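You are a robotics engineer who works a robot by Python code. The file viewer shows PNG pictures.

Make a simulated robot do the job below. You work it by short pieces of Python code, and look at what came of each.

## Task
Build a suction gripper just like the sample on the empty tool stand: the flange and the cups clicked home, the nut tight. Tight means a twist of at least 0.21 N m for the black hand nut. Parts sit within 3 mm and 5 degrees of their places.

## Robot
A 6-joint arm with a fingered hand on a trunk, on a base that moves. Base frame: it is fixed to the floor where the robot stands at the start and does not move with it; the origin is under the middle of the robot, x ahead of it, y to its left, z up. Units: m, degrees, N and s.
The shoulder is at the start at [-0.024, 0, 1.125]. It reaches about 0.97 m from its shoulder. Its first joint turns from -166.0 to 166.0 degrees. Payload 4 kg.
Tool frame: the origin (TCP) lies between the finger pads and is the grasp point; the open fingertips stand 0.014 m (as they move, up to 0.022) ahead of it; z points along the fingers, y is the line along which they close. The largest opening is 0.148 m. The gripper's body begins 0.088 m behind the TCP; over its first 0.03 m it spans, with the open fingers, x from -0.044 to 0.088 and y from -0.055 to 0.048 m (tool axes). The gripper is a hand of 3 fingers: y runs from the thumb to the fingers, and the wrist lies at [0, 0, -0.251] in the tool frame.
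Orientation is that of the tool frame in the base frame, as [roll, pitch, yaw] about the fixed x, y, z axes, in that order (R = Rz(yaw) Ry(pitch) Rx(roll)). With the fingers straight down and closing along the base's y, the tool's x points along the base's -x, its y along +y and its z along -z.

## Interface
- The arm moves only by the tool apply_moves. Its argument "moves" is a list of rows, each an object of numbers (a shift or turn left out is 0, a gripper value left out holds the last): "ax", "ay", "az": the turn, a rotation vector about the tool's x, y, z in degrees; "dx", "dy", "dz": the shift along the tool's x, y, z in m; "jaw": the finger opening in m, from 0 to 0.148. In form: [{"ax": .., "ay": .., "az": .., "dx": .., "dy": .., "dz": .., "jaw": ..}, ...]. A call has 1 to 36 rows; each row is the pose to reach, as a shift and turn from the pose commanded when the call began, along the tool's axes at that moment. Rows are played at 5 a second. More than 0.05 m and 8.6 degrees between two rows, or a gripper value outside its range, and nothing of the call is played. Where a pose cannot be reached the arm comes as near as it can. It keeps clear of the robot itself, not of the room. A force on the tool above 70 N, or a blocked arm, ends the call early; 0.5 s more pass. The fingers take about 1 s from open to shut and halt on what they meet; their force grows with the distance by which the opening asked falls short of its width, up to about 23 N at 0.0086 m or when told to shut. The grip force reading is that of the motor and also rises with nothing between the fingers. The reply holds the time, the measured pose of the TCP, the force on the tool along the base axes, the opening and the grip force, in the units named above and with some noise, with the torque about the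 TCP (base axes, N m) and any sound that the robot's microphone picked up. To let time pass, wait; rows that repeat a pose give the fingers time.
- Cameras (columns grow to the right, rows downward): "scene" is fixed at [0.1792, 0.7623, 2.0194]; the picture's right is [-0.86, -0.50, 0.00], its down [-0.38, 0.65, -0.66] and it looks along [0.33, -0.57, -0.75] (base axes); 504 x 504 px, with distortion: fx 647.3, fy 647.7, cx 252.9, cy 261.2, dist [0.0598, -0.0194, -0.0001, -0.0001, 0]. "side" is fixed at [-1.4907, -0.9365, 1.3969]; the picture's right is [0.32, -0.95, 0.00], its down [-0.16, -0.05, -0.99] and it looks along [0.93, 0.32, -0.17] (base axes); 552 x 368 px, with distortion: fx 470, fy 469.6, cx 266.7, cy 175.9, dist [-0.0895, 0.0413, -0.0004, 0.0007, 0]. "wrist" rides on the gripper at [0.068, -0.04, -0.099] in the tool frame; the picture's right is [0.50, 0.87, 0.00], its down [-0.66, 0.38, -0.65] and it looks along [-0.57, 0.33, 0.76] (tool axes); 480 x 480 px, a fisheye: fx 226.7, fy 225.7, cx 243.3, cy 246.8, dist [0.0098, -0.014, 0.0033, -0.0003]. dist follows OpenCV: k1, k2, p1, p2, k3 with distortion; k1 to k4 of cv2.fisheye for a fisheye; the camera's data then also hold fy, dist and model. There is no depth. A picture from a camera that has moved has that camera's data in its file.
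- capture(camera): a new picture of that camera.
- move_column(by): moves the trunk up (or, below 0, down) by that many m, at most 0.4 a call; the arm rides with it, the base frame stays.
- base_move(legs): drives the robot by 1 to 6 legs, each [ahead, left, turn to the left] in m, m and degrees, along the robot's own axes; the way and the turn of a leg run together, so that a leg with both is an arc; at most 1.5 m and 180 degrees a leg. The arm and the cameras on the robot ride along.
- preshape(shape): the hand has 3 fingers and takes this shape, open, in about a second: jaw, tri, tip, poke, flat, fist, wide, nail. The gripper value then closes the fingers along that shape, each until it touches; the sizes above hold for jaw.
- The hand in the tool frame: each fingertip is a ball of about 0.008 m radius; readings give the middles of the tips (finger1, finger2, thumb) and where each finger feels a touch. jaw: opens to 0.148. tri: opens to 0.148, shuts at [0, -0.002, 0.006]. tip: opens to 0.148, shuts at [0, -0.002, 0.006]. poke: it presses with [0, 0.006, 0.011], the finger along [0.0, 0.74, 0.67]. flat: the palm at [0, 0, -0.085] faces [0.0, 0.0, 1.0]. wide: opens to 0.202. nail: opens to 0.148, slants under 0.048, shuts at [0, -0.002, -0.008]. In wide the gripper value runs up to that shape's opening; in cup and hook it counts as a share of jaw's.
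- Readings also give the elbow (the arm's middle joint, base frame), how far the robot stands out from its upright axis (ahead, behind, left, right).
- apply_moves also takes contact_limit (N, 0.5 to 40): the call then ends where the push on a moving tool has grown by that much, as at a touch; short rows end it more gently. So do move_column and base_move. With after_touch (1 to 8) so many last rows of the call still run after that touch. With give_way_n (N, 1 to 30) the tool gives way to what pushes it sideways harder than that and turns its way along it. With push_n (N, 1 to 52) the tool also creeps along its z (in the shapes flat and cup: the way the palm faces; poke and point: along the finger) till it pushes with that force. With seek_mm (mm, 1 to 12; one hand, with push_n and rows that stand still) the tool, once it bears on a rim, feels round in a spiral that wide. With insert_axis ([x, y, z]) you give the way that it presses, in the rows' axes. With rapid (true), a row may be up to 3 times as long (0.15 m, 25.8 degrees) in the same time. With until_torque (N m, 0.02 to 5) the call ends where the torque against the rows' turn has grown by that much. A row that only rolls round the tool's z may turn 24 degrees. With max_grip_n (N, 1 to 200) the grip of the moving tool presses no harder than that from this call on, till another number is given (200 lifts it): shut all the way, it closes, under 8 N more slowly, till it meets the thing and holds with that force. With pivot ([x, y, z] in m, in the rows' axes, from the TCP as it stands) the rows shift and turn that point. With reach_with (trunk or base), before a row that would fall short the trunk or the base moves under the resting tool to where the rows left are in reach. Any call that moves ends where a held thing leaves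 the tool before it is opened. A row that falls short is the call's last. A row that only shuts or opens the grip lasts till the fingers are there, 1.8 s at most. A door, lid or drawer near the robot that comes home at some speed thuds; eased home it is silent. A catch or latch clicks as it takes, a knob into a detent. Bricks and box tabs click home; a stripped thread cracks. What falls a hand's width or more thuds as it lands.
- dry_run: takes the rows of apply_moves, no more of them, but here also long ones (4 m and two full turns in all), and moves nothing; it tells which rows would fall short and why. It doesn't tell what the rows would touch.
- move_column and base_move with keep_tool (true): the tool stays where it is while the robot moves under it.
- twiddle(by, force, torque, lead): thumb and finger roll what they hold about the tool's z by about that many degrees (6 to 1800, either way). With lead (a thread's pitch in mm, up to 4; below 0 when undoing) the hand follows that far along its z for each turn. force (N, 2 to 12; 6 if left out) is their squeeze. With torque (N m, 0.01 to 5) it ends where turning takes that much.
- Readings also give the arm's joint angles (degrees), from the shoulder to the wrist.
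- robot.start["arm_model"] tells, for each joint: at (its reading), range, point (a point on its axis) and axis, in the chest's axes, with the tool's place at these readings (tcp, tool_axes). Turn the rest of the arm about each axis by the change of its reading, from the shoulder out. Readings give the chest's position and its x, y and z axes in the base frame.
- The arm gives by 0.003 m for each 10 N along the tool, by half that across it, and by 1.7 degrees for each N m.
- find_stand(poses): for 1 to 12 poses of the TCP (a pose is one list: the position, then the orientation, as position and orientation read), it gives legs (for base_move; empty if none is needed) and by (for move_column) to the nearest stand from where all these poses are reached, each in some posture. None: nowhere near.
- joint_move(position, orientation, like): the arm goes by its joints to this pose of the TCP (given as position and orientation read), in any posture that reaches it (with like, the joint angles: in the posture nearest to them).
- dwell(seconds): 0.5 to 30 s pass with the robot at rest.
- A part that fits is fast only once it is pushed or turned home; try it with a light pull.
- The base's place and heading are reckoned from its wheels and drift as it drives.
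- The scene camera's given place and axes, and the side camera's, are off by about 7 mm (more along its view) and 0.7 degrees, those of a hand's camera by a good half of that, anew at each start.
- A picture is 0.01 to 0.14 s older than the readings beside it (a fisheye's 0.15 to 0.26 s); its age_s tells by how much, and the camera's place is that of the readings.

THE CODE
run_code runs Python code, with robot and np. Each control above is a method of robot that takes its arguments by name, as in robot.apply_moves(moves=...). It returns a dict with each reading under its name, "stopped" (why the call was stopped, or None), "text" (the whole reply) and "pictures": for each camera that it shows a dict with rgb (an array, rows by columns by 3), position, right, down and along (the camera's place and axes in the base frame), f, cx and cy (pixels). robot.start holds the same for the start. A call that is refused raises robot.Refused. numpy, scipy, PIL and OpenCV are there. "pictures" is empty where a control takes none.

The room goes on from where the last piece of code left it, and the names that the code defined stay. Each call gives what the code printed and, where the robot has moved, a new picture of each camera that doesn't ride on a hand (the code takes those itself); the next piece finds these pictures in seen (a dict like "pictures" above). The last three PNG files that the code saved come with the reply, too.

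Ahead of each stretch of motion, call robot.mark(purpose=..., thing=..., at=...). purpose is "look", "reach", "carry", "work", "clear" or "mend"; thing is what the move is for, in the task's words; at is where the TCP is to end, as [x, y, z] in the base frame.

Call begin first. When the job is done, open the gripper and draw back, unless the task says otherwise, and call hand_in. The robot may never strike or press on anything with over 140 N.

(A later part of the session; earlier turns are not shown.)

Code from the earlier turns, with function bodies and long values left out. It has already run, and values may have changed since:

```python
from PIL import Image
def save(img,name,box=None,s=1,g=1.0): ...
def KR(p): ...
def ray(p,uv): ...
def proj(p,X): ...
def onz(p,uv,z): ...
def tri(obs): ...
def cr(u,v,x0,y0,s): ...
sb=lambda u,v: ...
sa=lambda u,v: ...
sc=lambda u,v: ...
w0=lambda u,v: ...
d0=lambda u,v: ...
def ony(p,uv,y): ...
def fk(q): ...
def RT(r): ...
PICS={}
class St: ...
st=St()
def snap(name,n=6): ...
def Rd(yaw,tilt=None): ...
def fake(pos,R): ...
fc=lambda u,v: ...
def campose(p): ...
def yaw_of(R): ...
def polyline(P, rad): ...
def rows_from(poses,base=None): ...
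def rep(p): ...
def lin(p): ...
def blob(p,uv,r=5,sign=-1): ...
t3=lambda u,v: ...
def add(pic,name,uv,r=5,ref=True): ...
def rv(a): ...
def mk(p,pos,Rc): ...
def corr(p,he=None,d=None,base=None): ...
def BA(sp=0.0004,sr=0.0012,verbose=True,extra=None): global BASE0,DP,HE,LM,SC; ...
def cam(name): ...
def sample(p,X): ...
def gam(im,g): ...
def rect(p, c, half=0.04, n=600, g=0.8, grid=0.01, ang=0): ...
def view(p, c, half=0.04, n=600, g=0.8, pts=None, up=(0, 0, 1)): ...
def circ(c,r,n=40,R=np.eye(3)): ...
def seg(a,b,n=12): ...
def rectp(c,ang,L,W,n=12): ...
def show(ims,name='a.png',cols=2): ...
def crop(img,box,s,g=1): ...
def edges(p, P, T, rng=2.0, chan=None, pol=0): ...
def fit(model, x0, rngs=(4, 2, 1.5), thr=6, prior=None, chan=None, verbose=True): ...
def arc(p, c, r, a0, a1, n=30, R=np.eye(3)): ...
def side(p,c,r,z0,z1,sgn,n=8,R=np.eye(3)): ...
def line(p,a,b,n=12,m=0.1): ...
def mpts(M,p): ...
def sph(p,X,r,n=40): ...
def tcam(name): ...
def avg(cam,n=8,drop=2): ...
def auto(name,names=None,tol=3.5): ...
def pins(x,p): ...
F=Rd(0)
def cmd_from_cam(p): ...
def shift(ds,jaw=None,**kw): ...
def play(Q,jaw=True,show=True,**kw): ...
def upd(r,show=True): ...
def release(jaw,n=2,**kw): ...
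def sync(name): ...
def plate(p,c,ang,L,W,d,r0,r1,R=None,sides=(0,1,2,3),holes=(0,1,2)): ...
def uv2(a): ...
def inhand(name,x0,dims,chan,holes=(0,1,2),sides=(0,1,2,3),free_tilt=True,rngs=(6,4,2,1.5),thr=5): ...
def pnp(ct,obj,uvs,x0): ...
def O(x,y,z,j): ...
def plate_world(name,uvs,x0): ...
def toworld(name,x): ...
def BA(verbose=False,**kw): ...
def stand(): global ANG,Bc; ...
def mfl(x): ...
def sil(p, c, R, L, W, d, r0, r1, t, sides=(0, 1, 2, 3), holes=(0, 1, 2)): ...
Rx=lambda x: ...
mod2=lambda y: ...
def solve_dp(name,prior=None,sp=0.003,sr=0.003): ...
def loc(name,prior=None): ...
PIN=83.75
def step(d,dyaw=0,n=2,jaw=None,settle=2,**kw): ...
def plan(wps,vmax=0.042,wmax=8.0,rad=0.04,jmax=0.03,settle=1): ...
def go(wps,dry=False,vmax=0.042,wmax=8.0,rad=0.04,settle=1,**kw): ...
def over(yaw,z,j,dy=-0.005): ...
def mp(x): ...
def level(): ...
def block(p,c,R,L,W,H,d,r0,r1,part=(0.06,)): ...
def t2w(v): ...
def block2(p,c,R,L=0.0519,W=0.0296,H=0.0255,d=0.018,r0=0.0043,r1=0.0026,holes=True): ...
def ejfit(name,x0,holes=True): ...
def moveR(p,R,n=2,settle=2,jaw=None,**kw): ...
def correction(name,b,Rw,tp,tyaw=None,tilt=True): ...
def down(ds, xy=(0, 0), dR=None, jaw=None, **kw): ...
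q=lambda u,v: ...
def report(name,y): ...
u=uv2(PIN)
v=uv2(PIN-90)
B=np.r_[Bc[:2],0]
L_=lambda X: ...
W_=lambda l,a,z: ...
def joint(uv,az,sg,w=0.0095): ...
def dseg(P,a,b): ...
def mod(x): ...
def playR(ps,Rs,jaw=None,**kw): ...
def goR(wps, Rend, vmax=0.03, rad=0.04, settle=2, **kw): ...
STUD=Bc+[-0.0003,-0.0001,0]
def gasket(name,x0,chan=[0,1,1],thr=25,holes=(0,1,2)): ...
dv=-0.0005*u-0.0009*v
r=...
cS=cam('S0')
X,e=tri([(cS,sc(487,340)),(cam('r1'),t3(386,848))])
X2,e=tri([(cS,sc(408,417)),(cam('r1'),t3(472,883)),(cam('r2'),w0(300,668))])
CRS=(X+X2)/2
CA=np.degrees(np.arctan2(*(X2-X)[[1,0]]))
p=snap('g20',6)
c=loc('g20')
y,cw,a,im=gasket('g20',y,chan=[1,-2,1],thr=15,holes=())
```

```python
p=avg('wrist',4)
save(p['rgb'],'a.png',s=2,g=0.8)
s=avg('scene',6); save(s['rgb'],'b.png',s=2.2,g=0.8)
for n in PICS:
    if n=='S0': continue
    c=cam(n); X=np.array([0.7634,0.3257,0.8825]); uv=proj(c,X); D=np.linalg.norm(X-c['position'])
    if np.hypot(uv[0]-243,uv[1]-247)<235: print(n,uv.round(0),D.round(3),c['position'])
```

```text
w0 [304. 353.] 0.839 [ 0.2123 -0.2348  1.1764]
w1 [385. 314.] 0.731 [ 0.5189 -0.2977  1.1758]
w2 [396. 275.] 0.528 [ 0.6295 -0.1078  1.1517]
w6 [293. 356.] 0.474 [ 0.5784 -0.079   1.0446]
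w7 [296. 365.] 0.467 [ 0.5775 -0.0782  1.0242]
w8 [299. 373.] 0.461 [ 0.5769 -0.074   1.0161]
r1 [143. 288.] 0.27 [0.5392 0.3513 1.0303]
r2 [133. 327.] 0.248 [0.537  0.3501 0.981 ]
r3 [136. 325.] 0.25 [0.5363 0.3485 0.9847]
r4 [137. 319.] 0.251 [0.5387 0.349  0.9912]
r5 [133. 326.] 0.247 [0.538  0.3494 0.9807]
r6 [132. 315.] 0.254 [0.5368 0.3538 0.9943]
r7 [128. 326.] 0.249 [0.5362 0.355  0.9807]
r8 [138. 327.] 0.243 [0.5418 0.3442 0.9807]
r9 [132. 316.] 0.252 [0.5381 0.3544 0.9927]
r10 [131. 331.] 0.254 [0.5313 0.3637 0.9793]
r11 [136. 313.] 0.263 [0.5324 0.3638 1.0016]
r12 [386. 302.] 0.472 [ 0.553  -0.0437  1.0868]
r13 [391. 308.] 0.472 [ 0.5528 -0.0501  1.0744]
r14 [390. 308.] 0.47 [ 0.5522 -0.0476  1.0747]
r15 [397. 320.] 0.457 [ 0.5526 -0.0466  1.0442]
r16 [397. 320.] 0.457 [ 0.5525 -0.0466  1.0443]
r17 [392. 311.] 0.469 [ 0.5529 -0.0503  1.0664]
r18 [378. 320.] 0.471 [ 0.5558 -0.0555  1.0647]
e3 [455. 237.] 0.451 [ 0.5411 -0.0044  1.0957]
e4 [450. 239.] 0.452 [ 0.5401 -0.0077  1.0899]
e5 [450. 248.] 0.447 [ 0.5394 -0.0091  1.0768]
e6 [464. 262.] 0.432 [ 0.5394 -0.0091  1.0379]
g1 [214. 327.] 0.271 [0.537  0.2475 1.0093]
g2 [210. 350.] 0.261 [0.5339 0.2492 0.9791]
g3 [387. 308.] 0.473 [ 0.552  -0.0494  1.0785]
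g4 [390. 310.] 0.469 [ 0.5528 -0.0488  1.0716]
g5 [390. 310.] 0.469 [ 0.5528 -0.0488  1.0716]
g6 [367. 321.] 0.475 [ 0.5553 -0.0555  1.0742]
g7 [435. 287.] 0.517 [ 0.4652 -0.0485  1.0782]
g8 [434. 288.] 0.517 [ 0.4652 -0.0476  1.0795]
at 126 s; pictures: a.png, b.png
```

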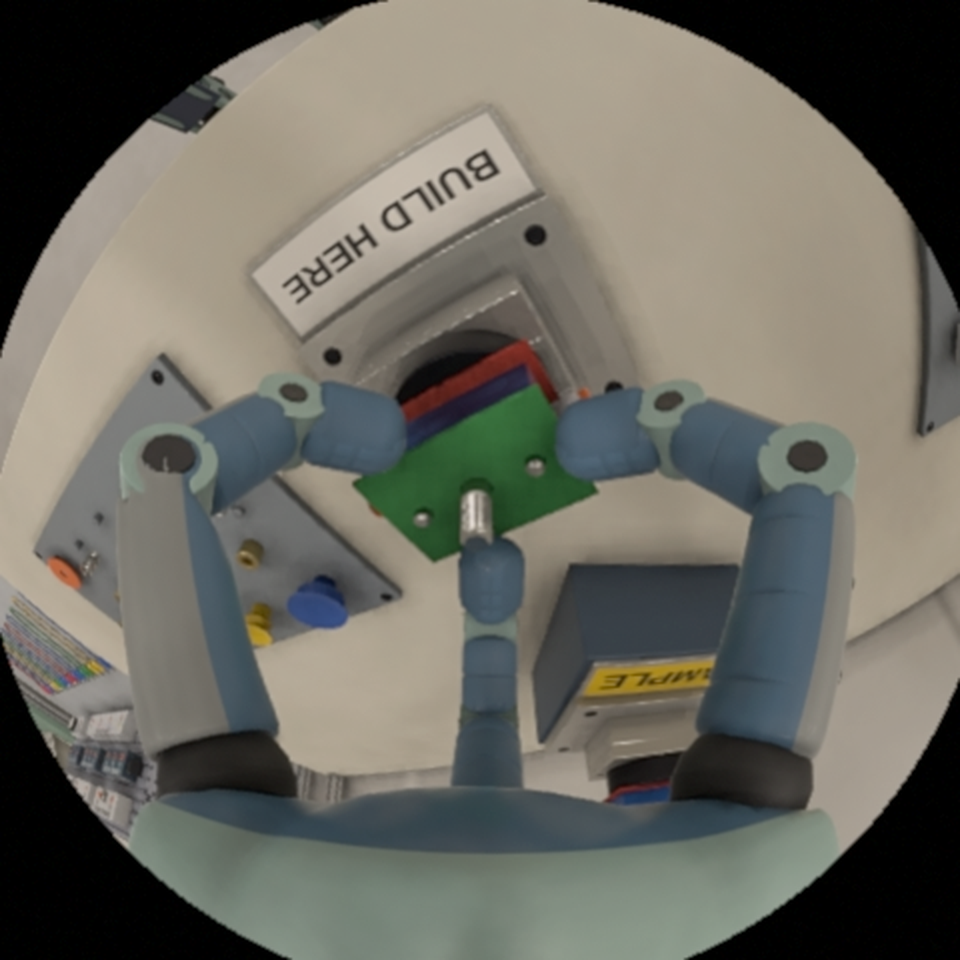

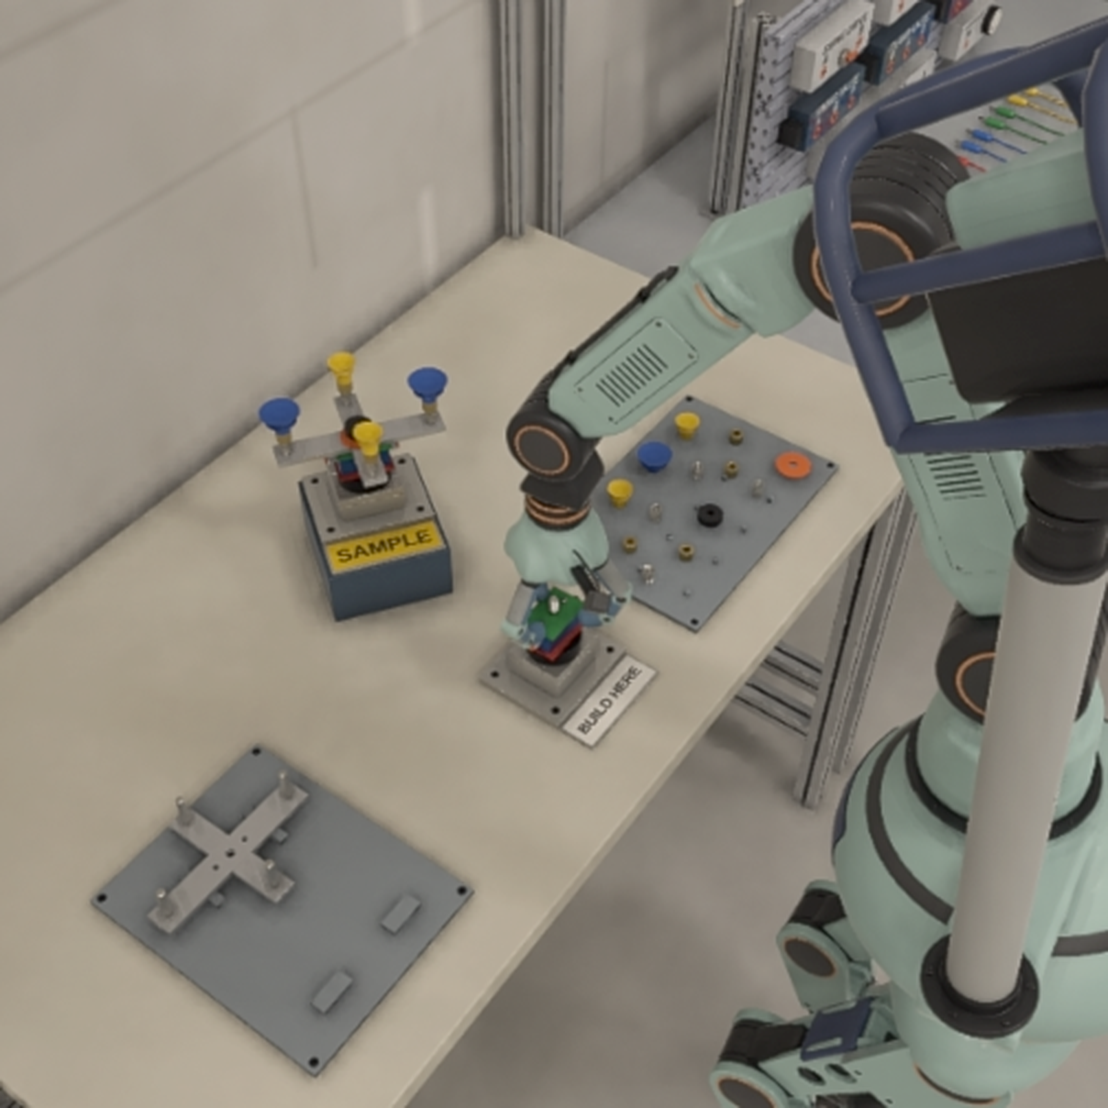

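```python
robot.mark(purpose='clear',thing='green gasket',at=[0.625,-0.014,1.0])
print(u,v,B)
r=shift([v*0.0013,v*0.0026,v*0.0028+[0,0,0.001],v*0.0028+[0,0,0.004],v*0.0028+[0,0,0.009],v*0.0028+[0,0,0.014],v*0.0028+[0,0,0.014]])
print(r['touch'])
p=snap('g21'); save(p['rgb'],'a.png',s=2,g=0.8)
```

```text
[0.1089 0.9941 0.    ] [ 0.9941 -0.1089  0.    ] [ 0.6256 -0.0189  0.    ]
clock 127.6 | positi [0.6273, -0.0139, 0.96] | orient [179.3, -1.3, 113.9] | force [-0.5, -0.5, 0.2] | moment [0.02, -0.04, -0.02] | grippe 0.0484 | finger 0.1
Traceback (most recent call last):
  File "code97", line 4, in <module>
    print(r['touch'])
          ~^^^^^^^^^
KeyError: 'touch'
at 128 s; pictures: scene, side
```

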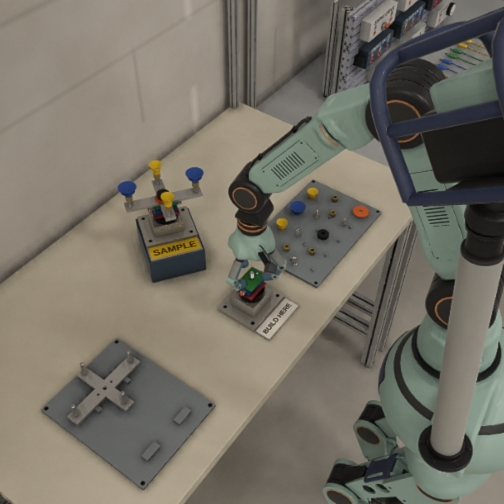

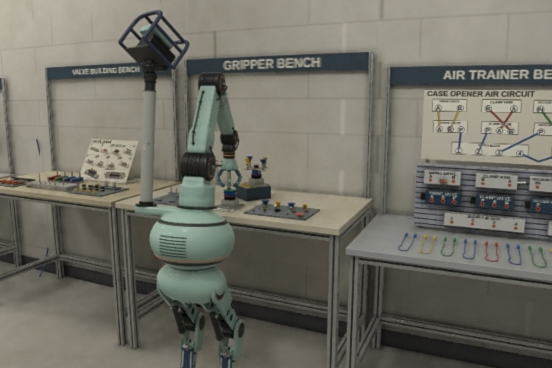

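```python
p=snap('g21'); c=loc('g21')
M=plate(c,[*STUD[:2],0.9485],np.radians(PIN),0.05755,0.040,0.018,0.0046,0.00296)
show([view(c,[*STUD[:2],0.9485],0.05,700,0.7,mpts(M,c)),view(cam('g20'),[*STUD[:2],0.9485],0.05,700,0.7,mpts(M,c))])
print(STUD,PIN, st.r['fingertips'])
```

```text
loc g21 ['Ba', 'Bb', 'Bc', 'T1', 'T4'] maxres 0.17 DP [-1.1  0.2 -2.1] sd [0.19 0.18 0.24] TP [ 0.6263 -0.0138  0.9579] rpy [179.09  -1.31 113.94]
[ 0.6253 -0.019   0.871 ] 83.75 [[0.0265, 0.0161, -0.0078], [-0.0272, 0.0159, -0.0083], [-0.0005, -0.0307, -0.0078]]
at 128 s; pictures: a.png
```

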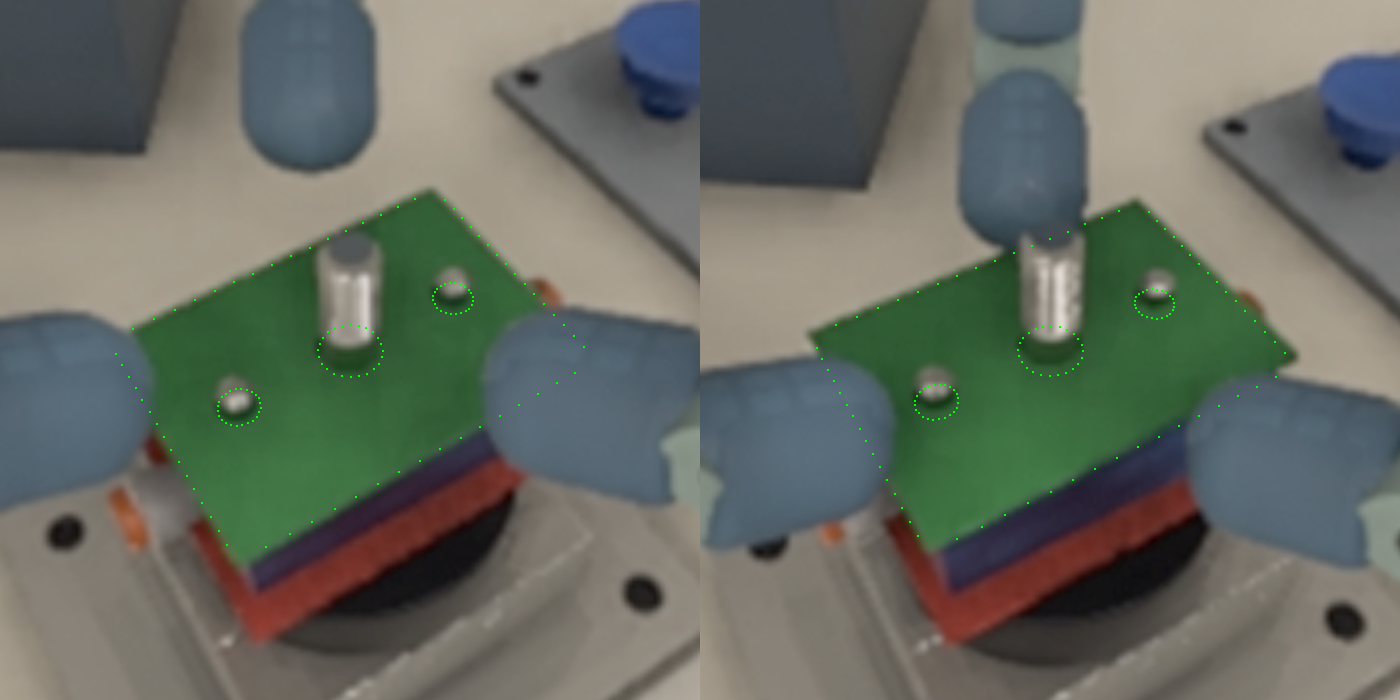

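```python
CRS=np.array([0.7634,0.3257,0.8825]); CA=84.5
cu,cv=uv2(CA),uv2(CA-90)
G=CRS-0.013*cu+0.0117*cv
wps=[(np.r_[st.cmd[0][:2],1.02],112,0.047),(np.r_[0.70,0.16,1.02],104,0.047),(np.r_[G[:2],0.962],96,0.047)]
Q=plan(wps,settle=1); d=robot.dry_run(moves=rows_from([(q[:3],Rd(q[3]),q[4]) for q in Q])); print(len(Q),d['text'])
```

```text
13 every row is in reach
fingertips at the last pose, as now bent (base frame): [[0.787, 0.34, 0.97], [0.792, 0.286, 0.97], [0.743, 0.308, 0.97]]
at 128 s; pictures: scene, side
```

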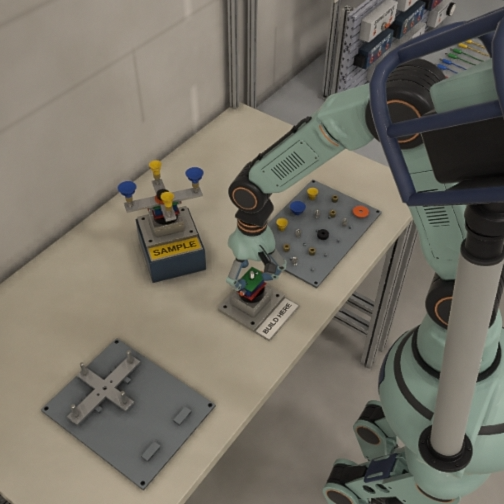

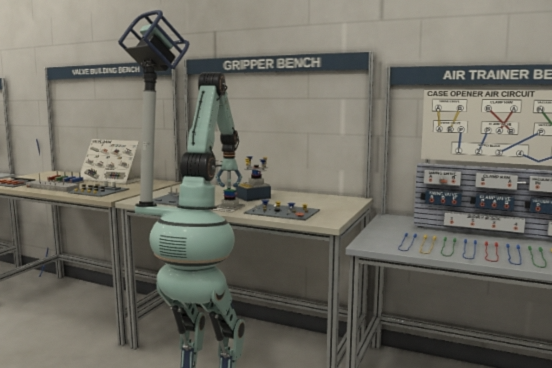

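```python
robot.mark(purpose='reach',thing='cross',at=[float(G[0]),float(G[1]),0.887])
r=play(Q)
r=upd(robot.preshape(shape='jaw')); st.jaw=0.148
p=snap('c1'); c=loc('c1'); save(p['rgb'],'a.png',s=2,g=0.8)
Image.fromarray(rect(c,CRS,0.1,1000,0.7,ang=CA-90)).save('b.png')
```

```text
clock 130.6 | positi [0.7732, 0.311, 0.9614] | orient [-179.9, -0.3, 96.4] | force [0.5, -0.7, 0.5] | moment [0.04, -0.01, -0.06] | grippe 0.0484 | finger 0.0
clock 131.5 | positi [0.7732, 0.3109, 0.9615] | orient [-180.0, -0.3, 96.4] | force [-0.4, 0.1, 0.3] | moment [0.0, 0.03, 0.02] | grippe 0.1447 | finger 0.1
PICTURE CHANGED during capture 25.22222222222223
loc c1 ['Ua', 'Uc', 'Ud'] maxres 0.10 DP [-0.2  2.4  0.4] sd [0.3  0.29 0.21] TP [0.7742 0.3127 0.9611] rpy [-179.84   -0.17   96.31]
at 132 s; pictures: scene, side, a.png, b.png
```

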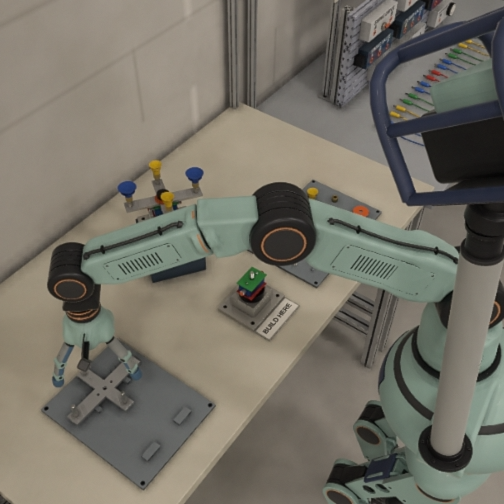

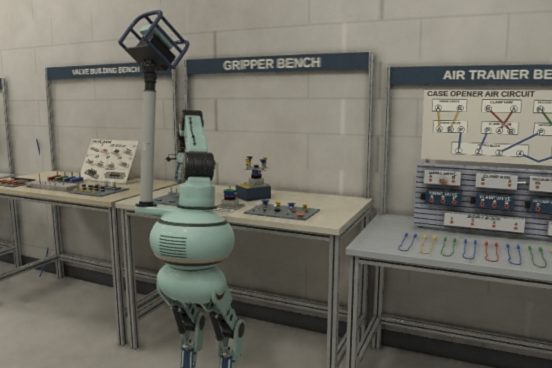

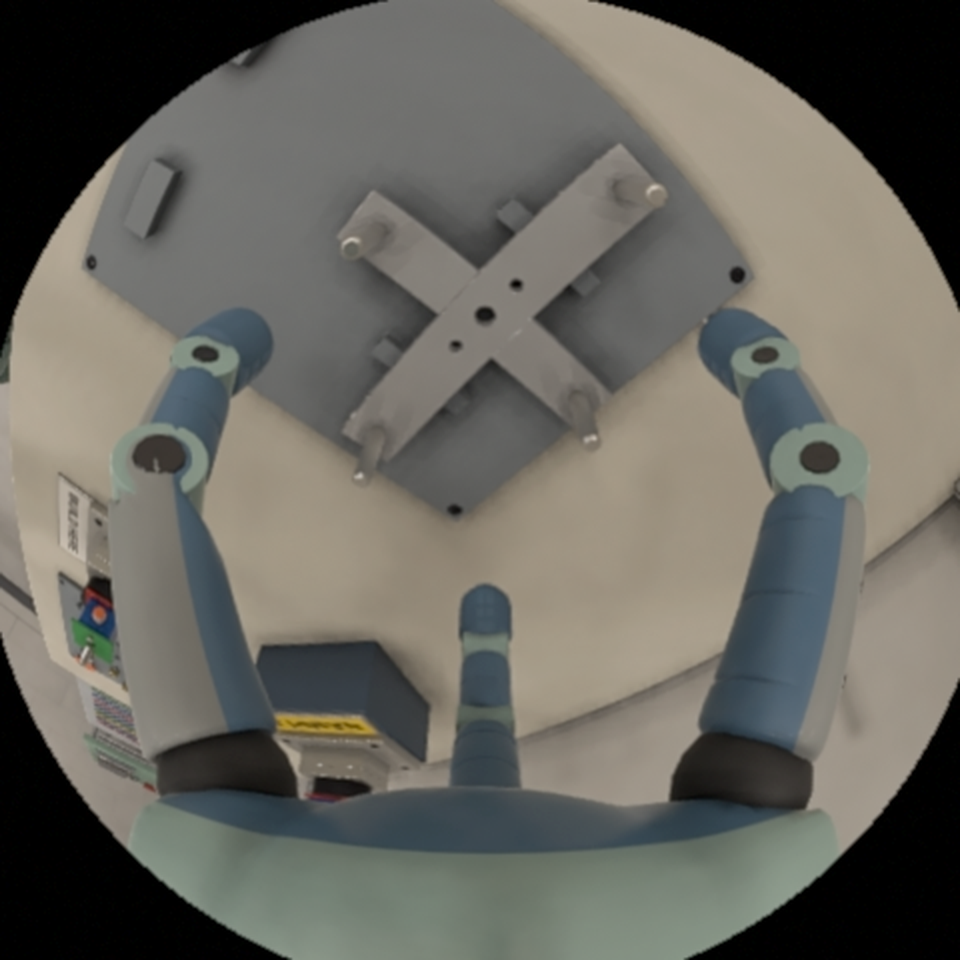

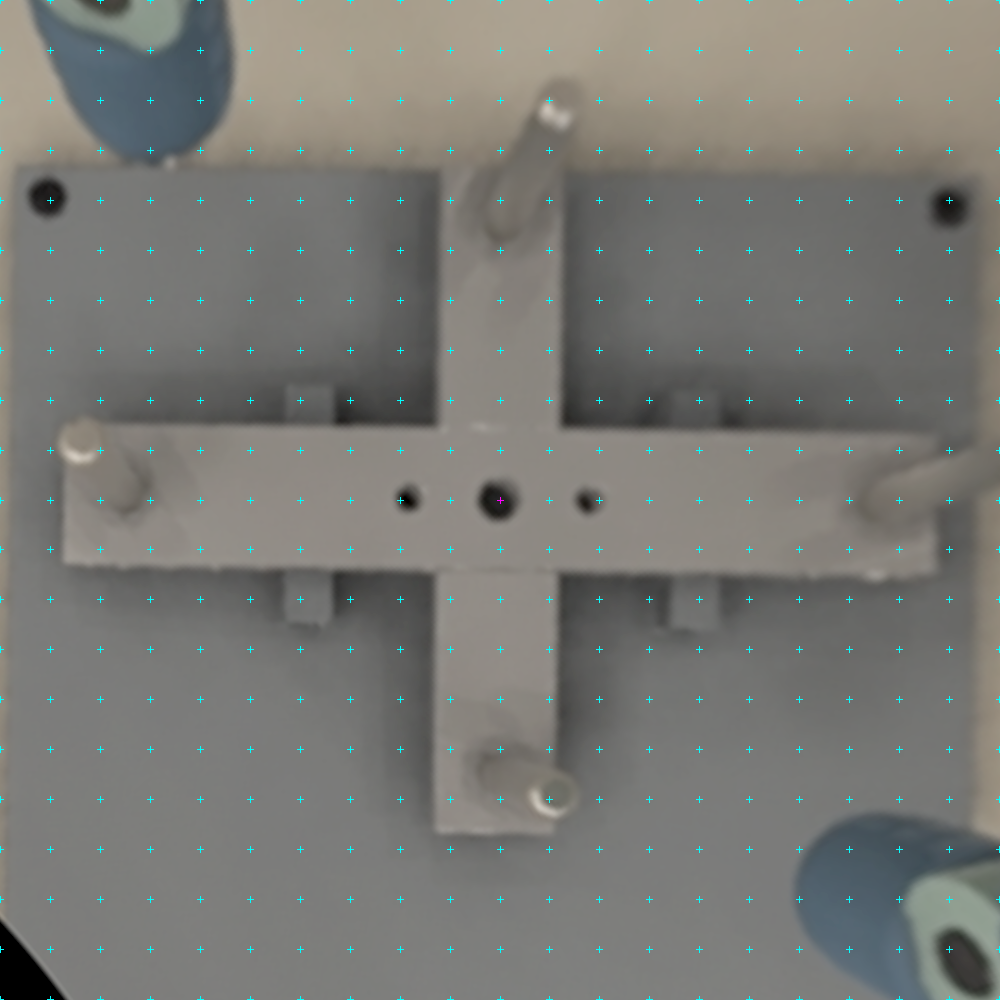

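```python
p=snap('c1'); c=loc('c1')
def crossM(p,c0,R,d=(0.0875,0.0144,0.0668,0.0123),t=0.006,holes=True,skip=(),m=0.08):
    Ll,Wl,Ls,Ws=d; c0=np.array(c0,float); U,V,N=R.T   # U long axis, V=left of U
    pts=[(Ll,-Wl),(Ll,Wl),(Ws,Wl),(Ws,Ls),(-Ws,Ls),(-Ws,Wl),(-Ll,Wl),(-Ll,-Wl),(-Ws,-Wl),(-Ws,-Ls),(Ws,-Ls),(Ws,-Wl)]
    M=[]
    for i in range(12):
        if i in skip: continue
        a=c0+pts[i][0]*U+pts[i][1]*V; b=c0+pts[(i+1)%12][0]*U+pts[(i+1)%12][1]*V
        M.append(line(p,a,b,14 if np.linalg.norm(a-b)>0.04 else 6,m))
    if holes:
        for o,r in ((0,0.0046),(0.018,0.00296),(-0.018,0.00296)): M.append(arc(p,c0+o*U,r,0,345,20,R))
    return M
mod=lambda y:crossM(c,[y[0],y[1],y[7]],rv([0,0,y[2]]),d=y[3:7])
y=fit(mod,[*CRS[:2],np.radians(84.0),0.0875,0.0144,0.0668,0.0123,0.8825],rngs=(2,1.5),thr=4,prior=lambda y:(y[7]-0.8825)/0.0002)
print(np.degrees(y[2]),y[3:]*1e3)
Image.fromarray(view(c,CRS,0.095,1100,0.7,mpts(mod(y),c))).save('a.png'); yc=y
```

```text
loc c1 ['Ua', 'Uc', 'Ud'] maxres 0.10 DP [-0.2  2.4  0.4] sd [0.3  0.29 0.21] TP [0.7742 0.3127 0.9611] rpy [-179.85   -0.17   96.31]
fit n 189 med|r| 0.12 inl 0.71 [0.7635 0.326  1.4621 0.0876 0.0143 0.0669 0.0122 0.8824]
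83.77429754307302 [ 87.6104  14.283   66.9284  12.1931 882.4362]
at 132 s; pictures: a.png
```

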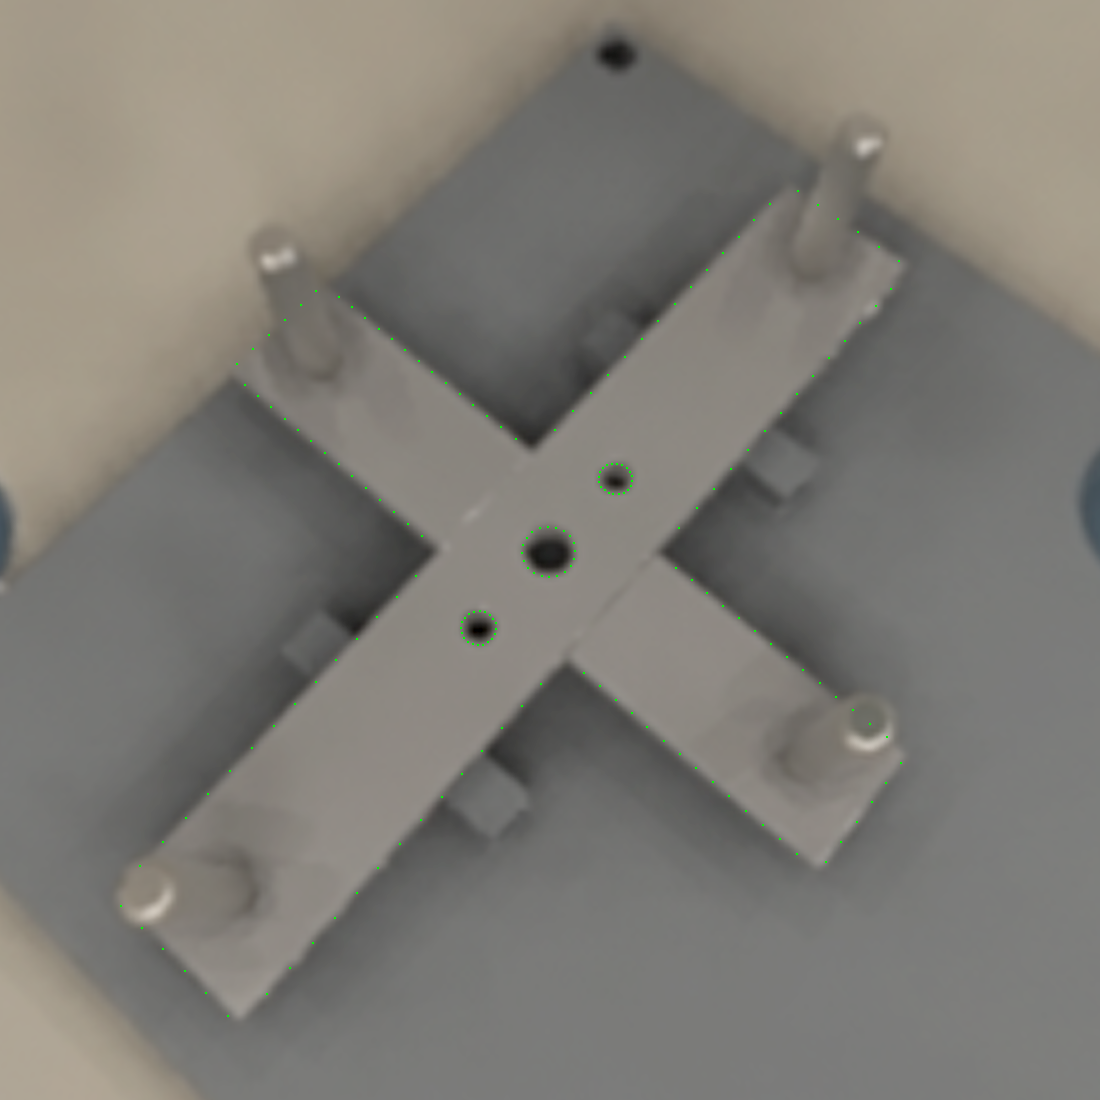

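```python
CRS=np.array([yc[0],yc[1],0.8825]); CA=np.degrees(yc[2]); cu,cv=uv2(CA),uv2(CA-90)
G=CRS-0.013*cu+0.0118*cv; f2d=uv2(96-150)
off=st.cmd[0]-c['TP']; print(off)
tgt=np.r_[(G+0.0025*f2d+off)[:2],0.908+off[2]]
r=go([(tgt,95.7,0.064)],vmax=0.02,settle=3)
p=snap('c2'); c=loc('c2'); print(st.r['fingertips'])
def tipsC(c,tips): 
    X=c['TP']+np.array(tips)@c['TR'].T; return np.c_[(X-CRS)@cu,(X-CRS)@cv,X[:,2]]*1e3
print(tipsC(c,st.r['fingertips']).round(1))
y=fit(lambda y:crossM(c,y[:3],rv([0,0,y[3]]),d=yc[3:7]),[*CRS,yc[2]],rngs=(2,1.5),thr=4); print(y[:3],np.degrees(y[3]))
Image.fromarray(view(c,CRS,0.07,1000,0.7,mpts(crossM(c,y[:3],rv([0,0,y[3]]),d=yc[3:7]),c))).save('a.png')
```

```text
[-0.0004 -0.0011  0.0009]
clock 133.6 | positi [0.7745, 0.3087, 0.9097] | orient [-179.9, -0.3, 95.9] | force [0.3, 0.2, -0.2] | moment [0.01, 0.01, -0.02] | grippe 0.0647 | finger 0.1
    {'mean force': [-0.15, 0.21, -0.18]}
loc c2 ['Uc', 'Ud'] maxres 0.03 DP [ 1.2  0.4 -0.3] sd [0.21 0.35 0.25] TP [0.7771 0.3092 0.9077] rpy [-179.78   -0.21   96.03]
[[0.0341, 0.02, 0.0057], [-0.0339, 0.0199, 0.0062], [-0.0003, -0.0419, 0.0055]]
[[ 22.3  27.6 902. ]
 [-44.1  41.9 901.3]
 [-24.4 -25.6 902.4]]
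fit n 181 med|r| 0.23 inl 0.68 [0.7646 0.3254 0.8809 1.4653]
[0.7646 0.3254 0.8809] 83.9570175525787
at 134 s; pictures: scene, side, a.png
```

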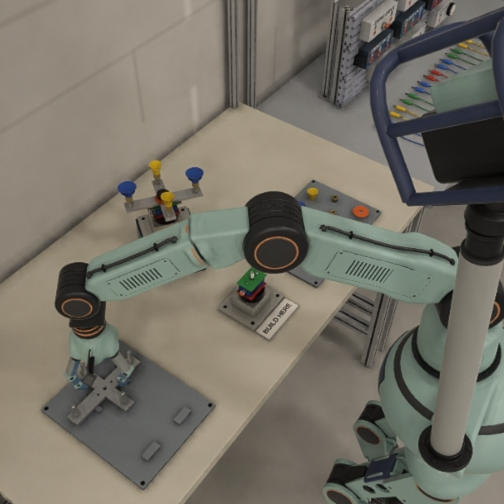

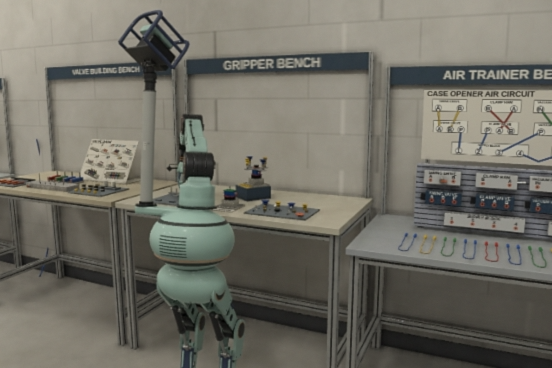

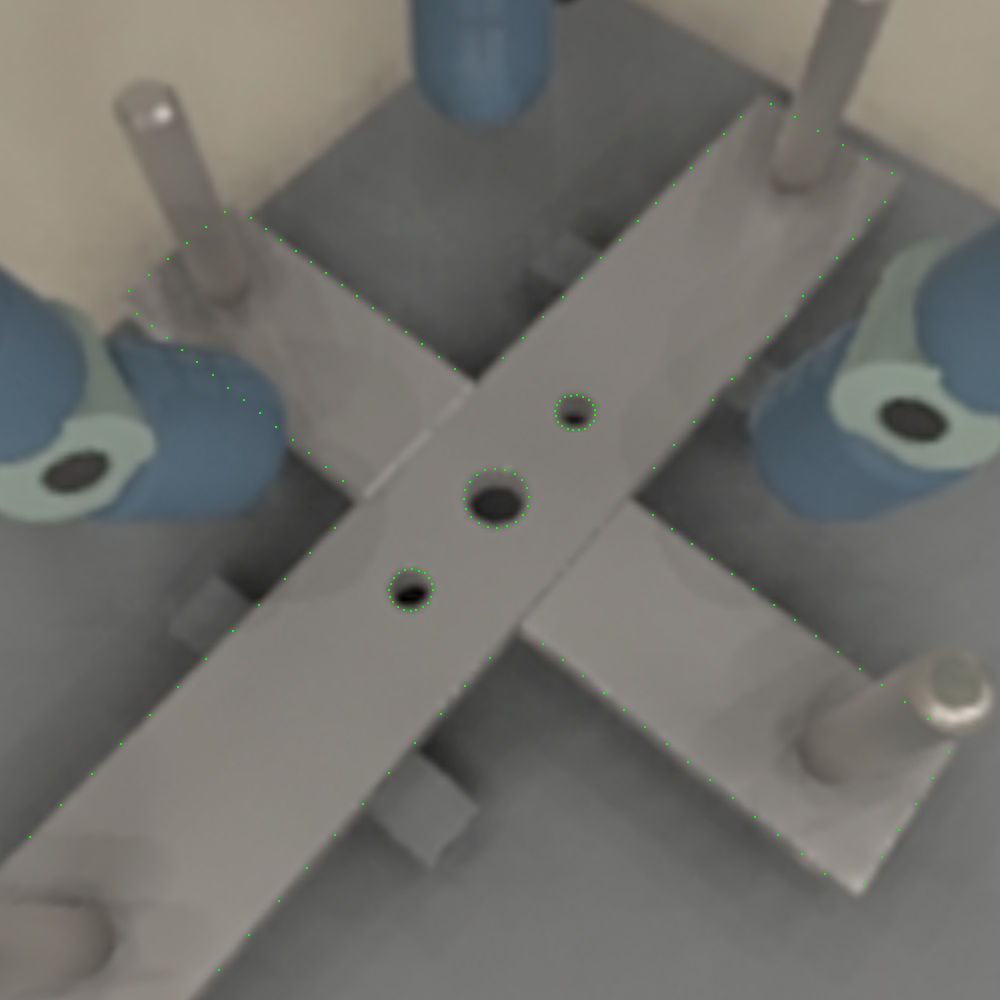

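```python
c1,c2=cam('c1'),cam('c2')
def mod(y): return crossM(c1,y[:3],rv([0,0,y[3]]),d=y[4:8])+crossM(c2,y[:3]+np.r_[y[8:10],0],rv([0,0,y[3]+y[10]]),d=y[4:8],skip=(8,9))
y=fit(mod,[*CRS,yc[2],*yc[3:7],0.0003,0,0],rngs=(2,1.5,1.2),thr=4,prior=lambda y:np.r_[y[8:10]/0.0005,y[10]/0.003])
print((y*1e3).round(2),np.degrees(y[3]))
# hole spacing as a scale
for cc in (c1,c2):
    def m2(z): 
        R=rv([0,0,z[3]]); return [arc(cc,z[:3]+o*R[:,0],r,0,345,24) for o,r in ((0,z[4]),(0.018,z[5]),(-0.018,z[5]))]
    z=fit(m2,[*y[:3],y[3],0.0046,0.003],rngs=(1.5,1.2),thr=4); print((z*1e3).round(2))
```

```text
fit n 346 med|r| 0.21 inl 0.75 [ 0.7641  0.3252  0.8794  1.4624  0.0887  0.0145  0.0681  0.0124  0.0009 -0.0004  0.0014]
[ 764.13  325.18  879.4  1462.38   88.72   14.51   68.12   12.35    0.87   -0.38    1.35] 83.78827499341001
fit n 68 med|r| 0.12 inl 0.97 [0.7635 0.3258 0.8825 1.4582 0.004  0.0024]
[ 763.49  325.83  882.49 1458.24    4.03    2.41]
fit n 71 med|r| 0.08 inl 0.96 [0.7645 0.3256 0.8819 1.464  0.0042 0.0027]
[ 764.51  325.61  881.88 1464.      4.25    2.67]
at 134 s; pictures: none, as the robot has not moved
```

```python
s=0.0020*cu-0.00245*cv
r=down([0.005,0.010,0.015,0.019,0.0215,0.0225,0.0225],xy=(0.25*s)[:2],contact_limit=4)
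if not r['stopped']:
    p0,R0=st.cmd
    poses=[(p0+0.75*s*k,R0,j) for k,j in ((0.4,0.061),(0.8,0.058),(1,0.055),(1,0.052),(1,0.049),(1,0.049),(1,0.049))]
    r=upd(robot.apply_moves(moves=rows_from(poses),max_grip_n=12)); st.cmd=(poses[-1][0],R0); st.jaw=0.049
print(r['fingertips'])
p=snap('c3'); c=loc('c3',DP['c2'])
def crossfit(name,x0,skip=(),d=(0.0876,0.0143,0.0669,0.0122)):
    ct=tcam(name); mod=lambda y:crossM(ct,y[:3],Rx(y),d=d,skip=skip)
    y=fit(mod,x0[:6],rngs=(3,2,1.5),thr=4); cw,a=toworld(name,y)
    print('in hand',(y[:3]*1e3).round(2),np.degrees(y[3:6]).round(2),'world',cw,a%180)
    return y,cw,a,view(ct,y[:3],0.07,1000,0.7,mpts(mod(y),ct))
x0=np.r_[F@c['TR'].T@(np.array([0.7646,0.3255,0.882])-c['TP']),np.radians(CA-96),0,0]
xc,cw,a,im=crossfit('c3',x0); Image.fromarray(im).save('a.png')
```

```text
clock 135.4 | positi [0.7732, 0.3088, 0.8863] | orient [-179.8, -0.3, 95.9] | force [-0.7, 0.7, 0.2] | moment [0.01, -0.02, 0.01] | grippe 0.0638 | finger 0.0
clock 137.3 | positi [0.7719, 0.3099, 0.888] | orient [-179.9, -0.3, 95.9] | force [-0.3, -0.4, 0.4] | moment [0.02, 0.0, -0.02] | grippe 0.0456 | finger 1.2
    {'mean force': [0.29, 0.23, 0.11], 'touch': [[0.0251, 0.0117, 0.0057], [-0.0259, 0.009, 0.0102], [0.0019, -0.028, 0.0057]]}
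[[0.027, 0.016, 0.0057], [-0.0228, 0.0146, 0.0052], [0.0002, -0.0322, 0.006]]
loc c3 ['Uc', 'Ud'] maxres 0.04 DP [ 0.2  0.7 -1.4] sd [0.18 0.35 0.24] TP [0.7742 0.3105 0.8847] rpy [-179.92   -0.23   96.1 ]
fit n 116 med|r| 0.27 inl 0.64 [ 0.0139  0.008  -0.003  -0.233  -0.005  -0.0189]
in hand [13.93  8.03 -3.05] [-13.35  -0.29  -1.08] world [0.7647 0.3235 0.8818] 82.75189272488443
at 137 s; pictures: scene, side, a.png
```

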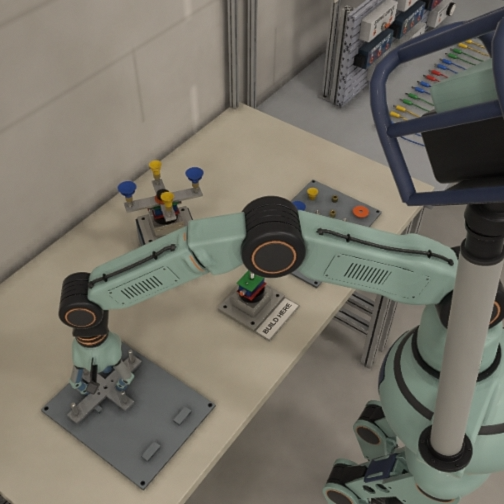

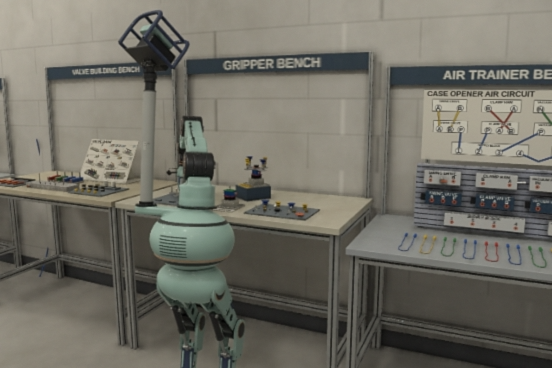

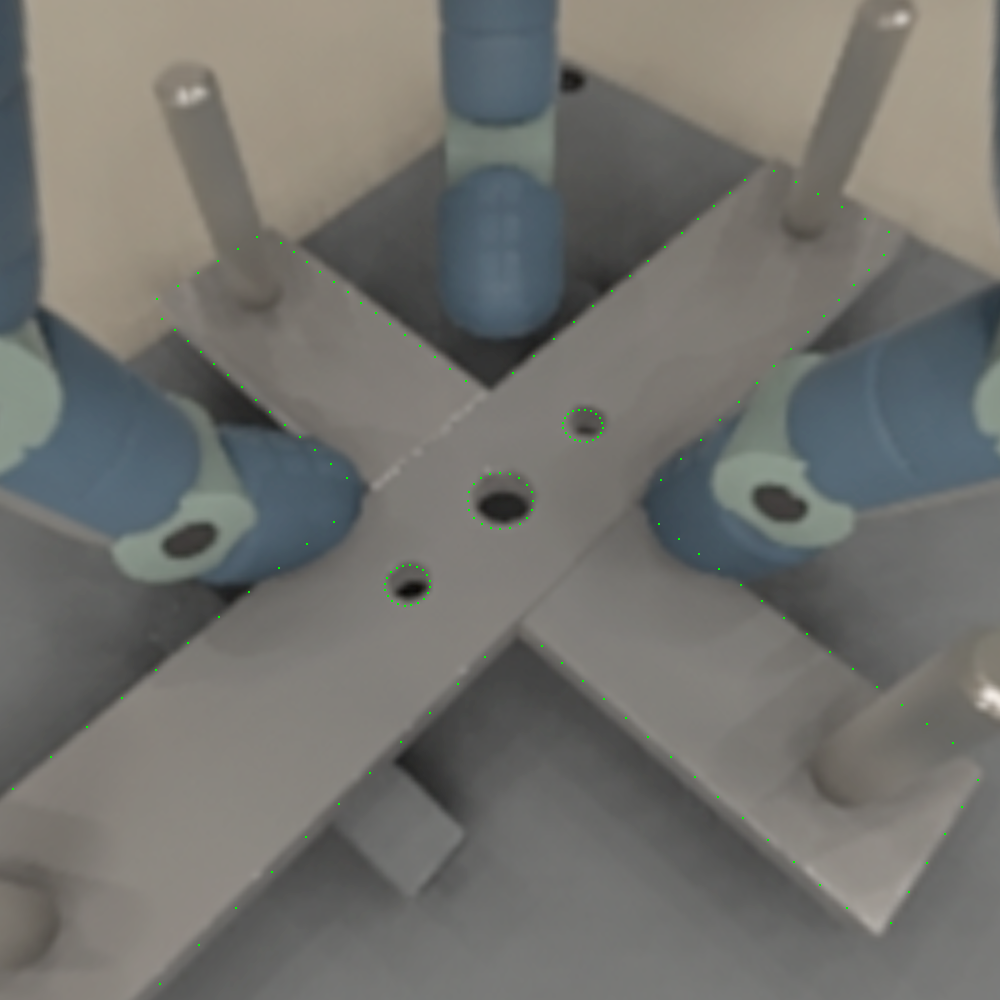

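```python
r=upd(robot.apply_moves(moves=[dict(jaw=j) for j in (0.043,0.039,0.036,0.036,0.036)],max_grip_n=12)); st.jaw=0.036
print(r['fingertips'])
p=snap('c4'); c=loc('c4',DP['c3'])
xc,cw,a,im=crossfit('c4',xc); Image.fromarray(im).save('a.png')
```

```text
clock 138.4 | positi [0.7725, 0.3103, 0.8865] | orient [-179.9, -0.3, 95.9] | force [-0.7, 0.2, -0.7] | moment [-0.04, 0.02, 0.02] | grippe 0.0418 | finger 12.3
    {'mean force': [0.1, 0.05, 0.28], 'touch': [[0.0209, 0.0141, 0.0049], [-0.0087, 0.004, 0.0054], [0.0015, -0.0263, 0.004]]}
[[0.0233, 0.0167, 0.0052], [-0.0122, 0.0074, 0.0005], [-0.0001, -0.0301, 0.0049]]
loc c4 ['Uc', 'Ud'] maxres 0.03 DP [ 2.2 -0.2 -1.7] sd [0.18 0.33 0.24] TP [0.7742 0.3107 0.8845] rpy [-179.85   -0.16   96.05]
fit n 79 med|r| 0.47 inl 0.53 [ 0.0133  0.0073 -0.0055 -0.2289 -0.0187 -0.0407]
in hand [13.31  7.32 -5.47] [-13.12  -1.07  -2.33] world [0.7655 0.3232 0.8791] 82.93494115858547
at 138 s; pictures: scene, side, a.png
```

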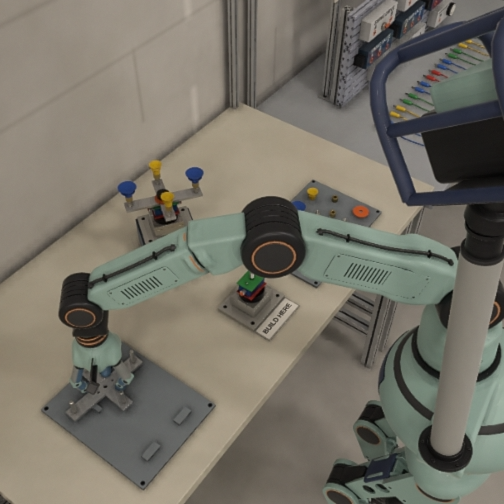

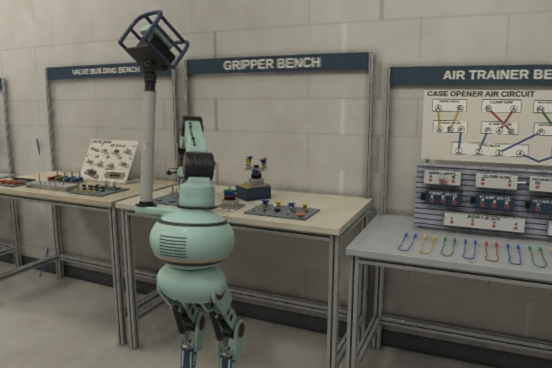

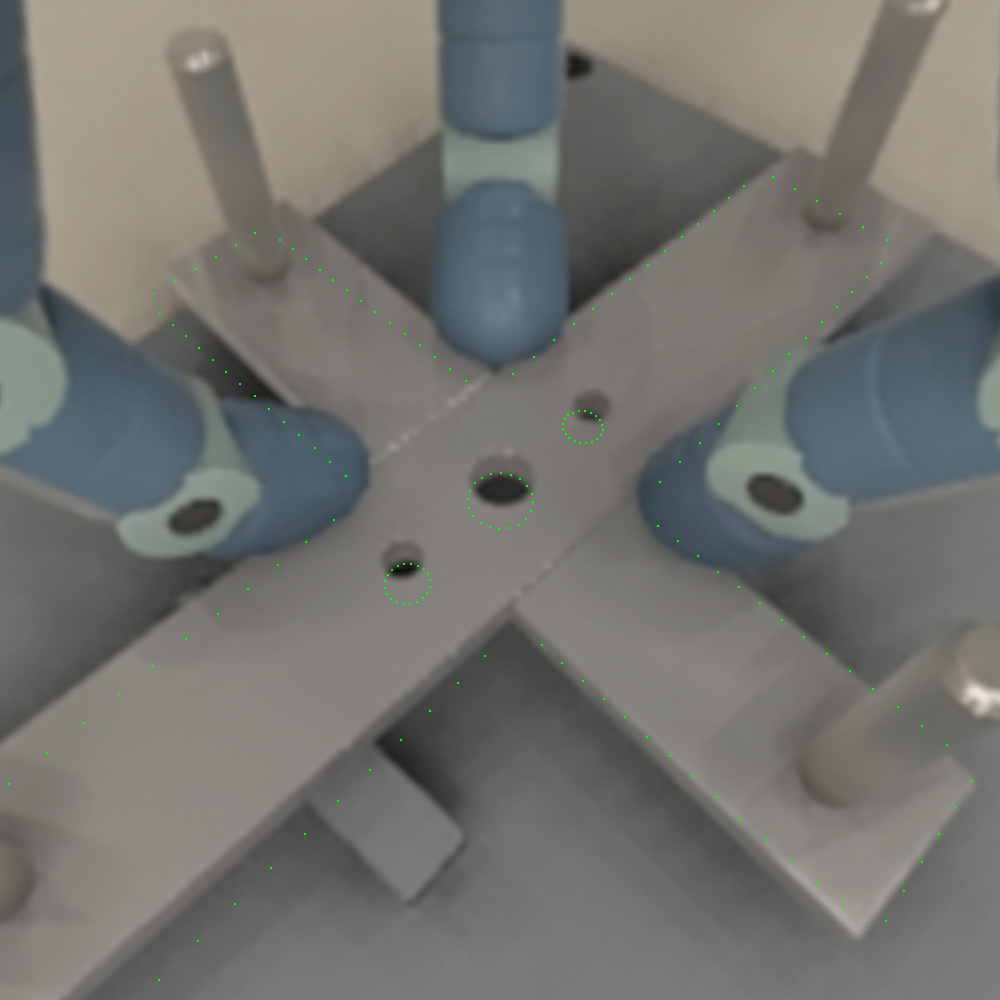

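```python
ct=tcam('c4'); _=view(ct,xc[:3],0.07,1000,0.7); bk=view.back
Ll,Wl,Ls,Ws=0.0876,0.0143,0.0669,0.0122
obj=np.array([[0,0,0],[0.018,0,0],[-0.018,0,0],[Ws,Wl,0],[Ws,Ls,0],[-Ws,Ls,0],[-Ll,-Wl,0],[-Ll,Wl,0],[Ws,-Ls,0]])
uvs=[bk(502,481),bk(403,558),bk(591,405),bk(515,597),bk(856,930),bk(974,775),bk(803,148),bk(935,228),bk(168,268)]
y=pnp(ct,obj,uvs,xc[:6])
xc,cw,a,im=crossfit('c4',y); Image.fromarray(im).save('a.png')
```

```text
pnp [10.7609  6.5773 -3.7762] [-16.7747  -0.2227   0.0013] 1.0874652862046332
fit n 156 med|r| 0.28 inl 0.76 [ 0.0114  0.0065 -0.0031 -0.2928  0.0075  0.0036]
in hand [11.44  6.53 -3.14] [-16.78   0.43   0.21] world [0.7665 0.3214 0.8814] 79.27488062450436
at 138 s; pictures: a.png
```

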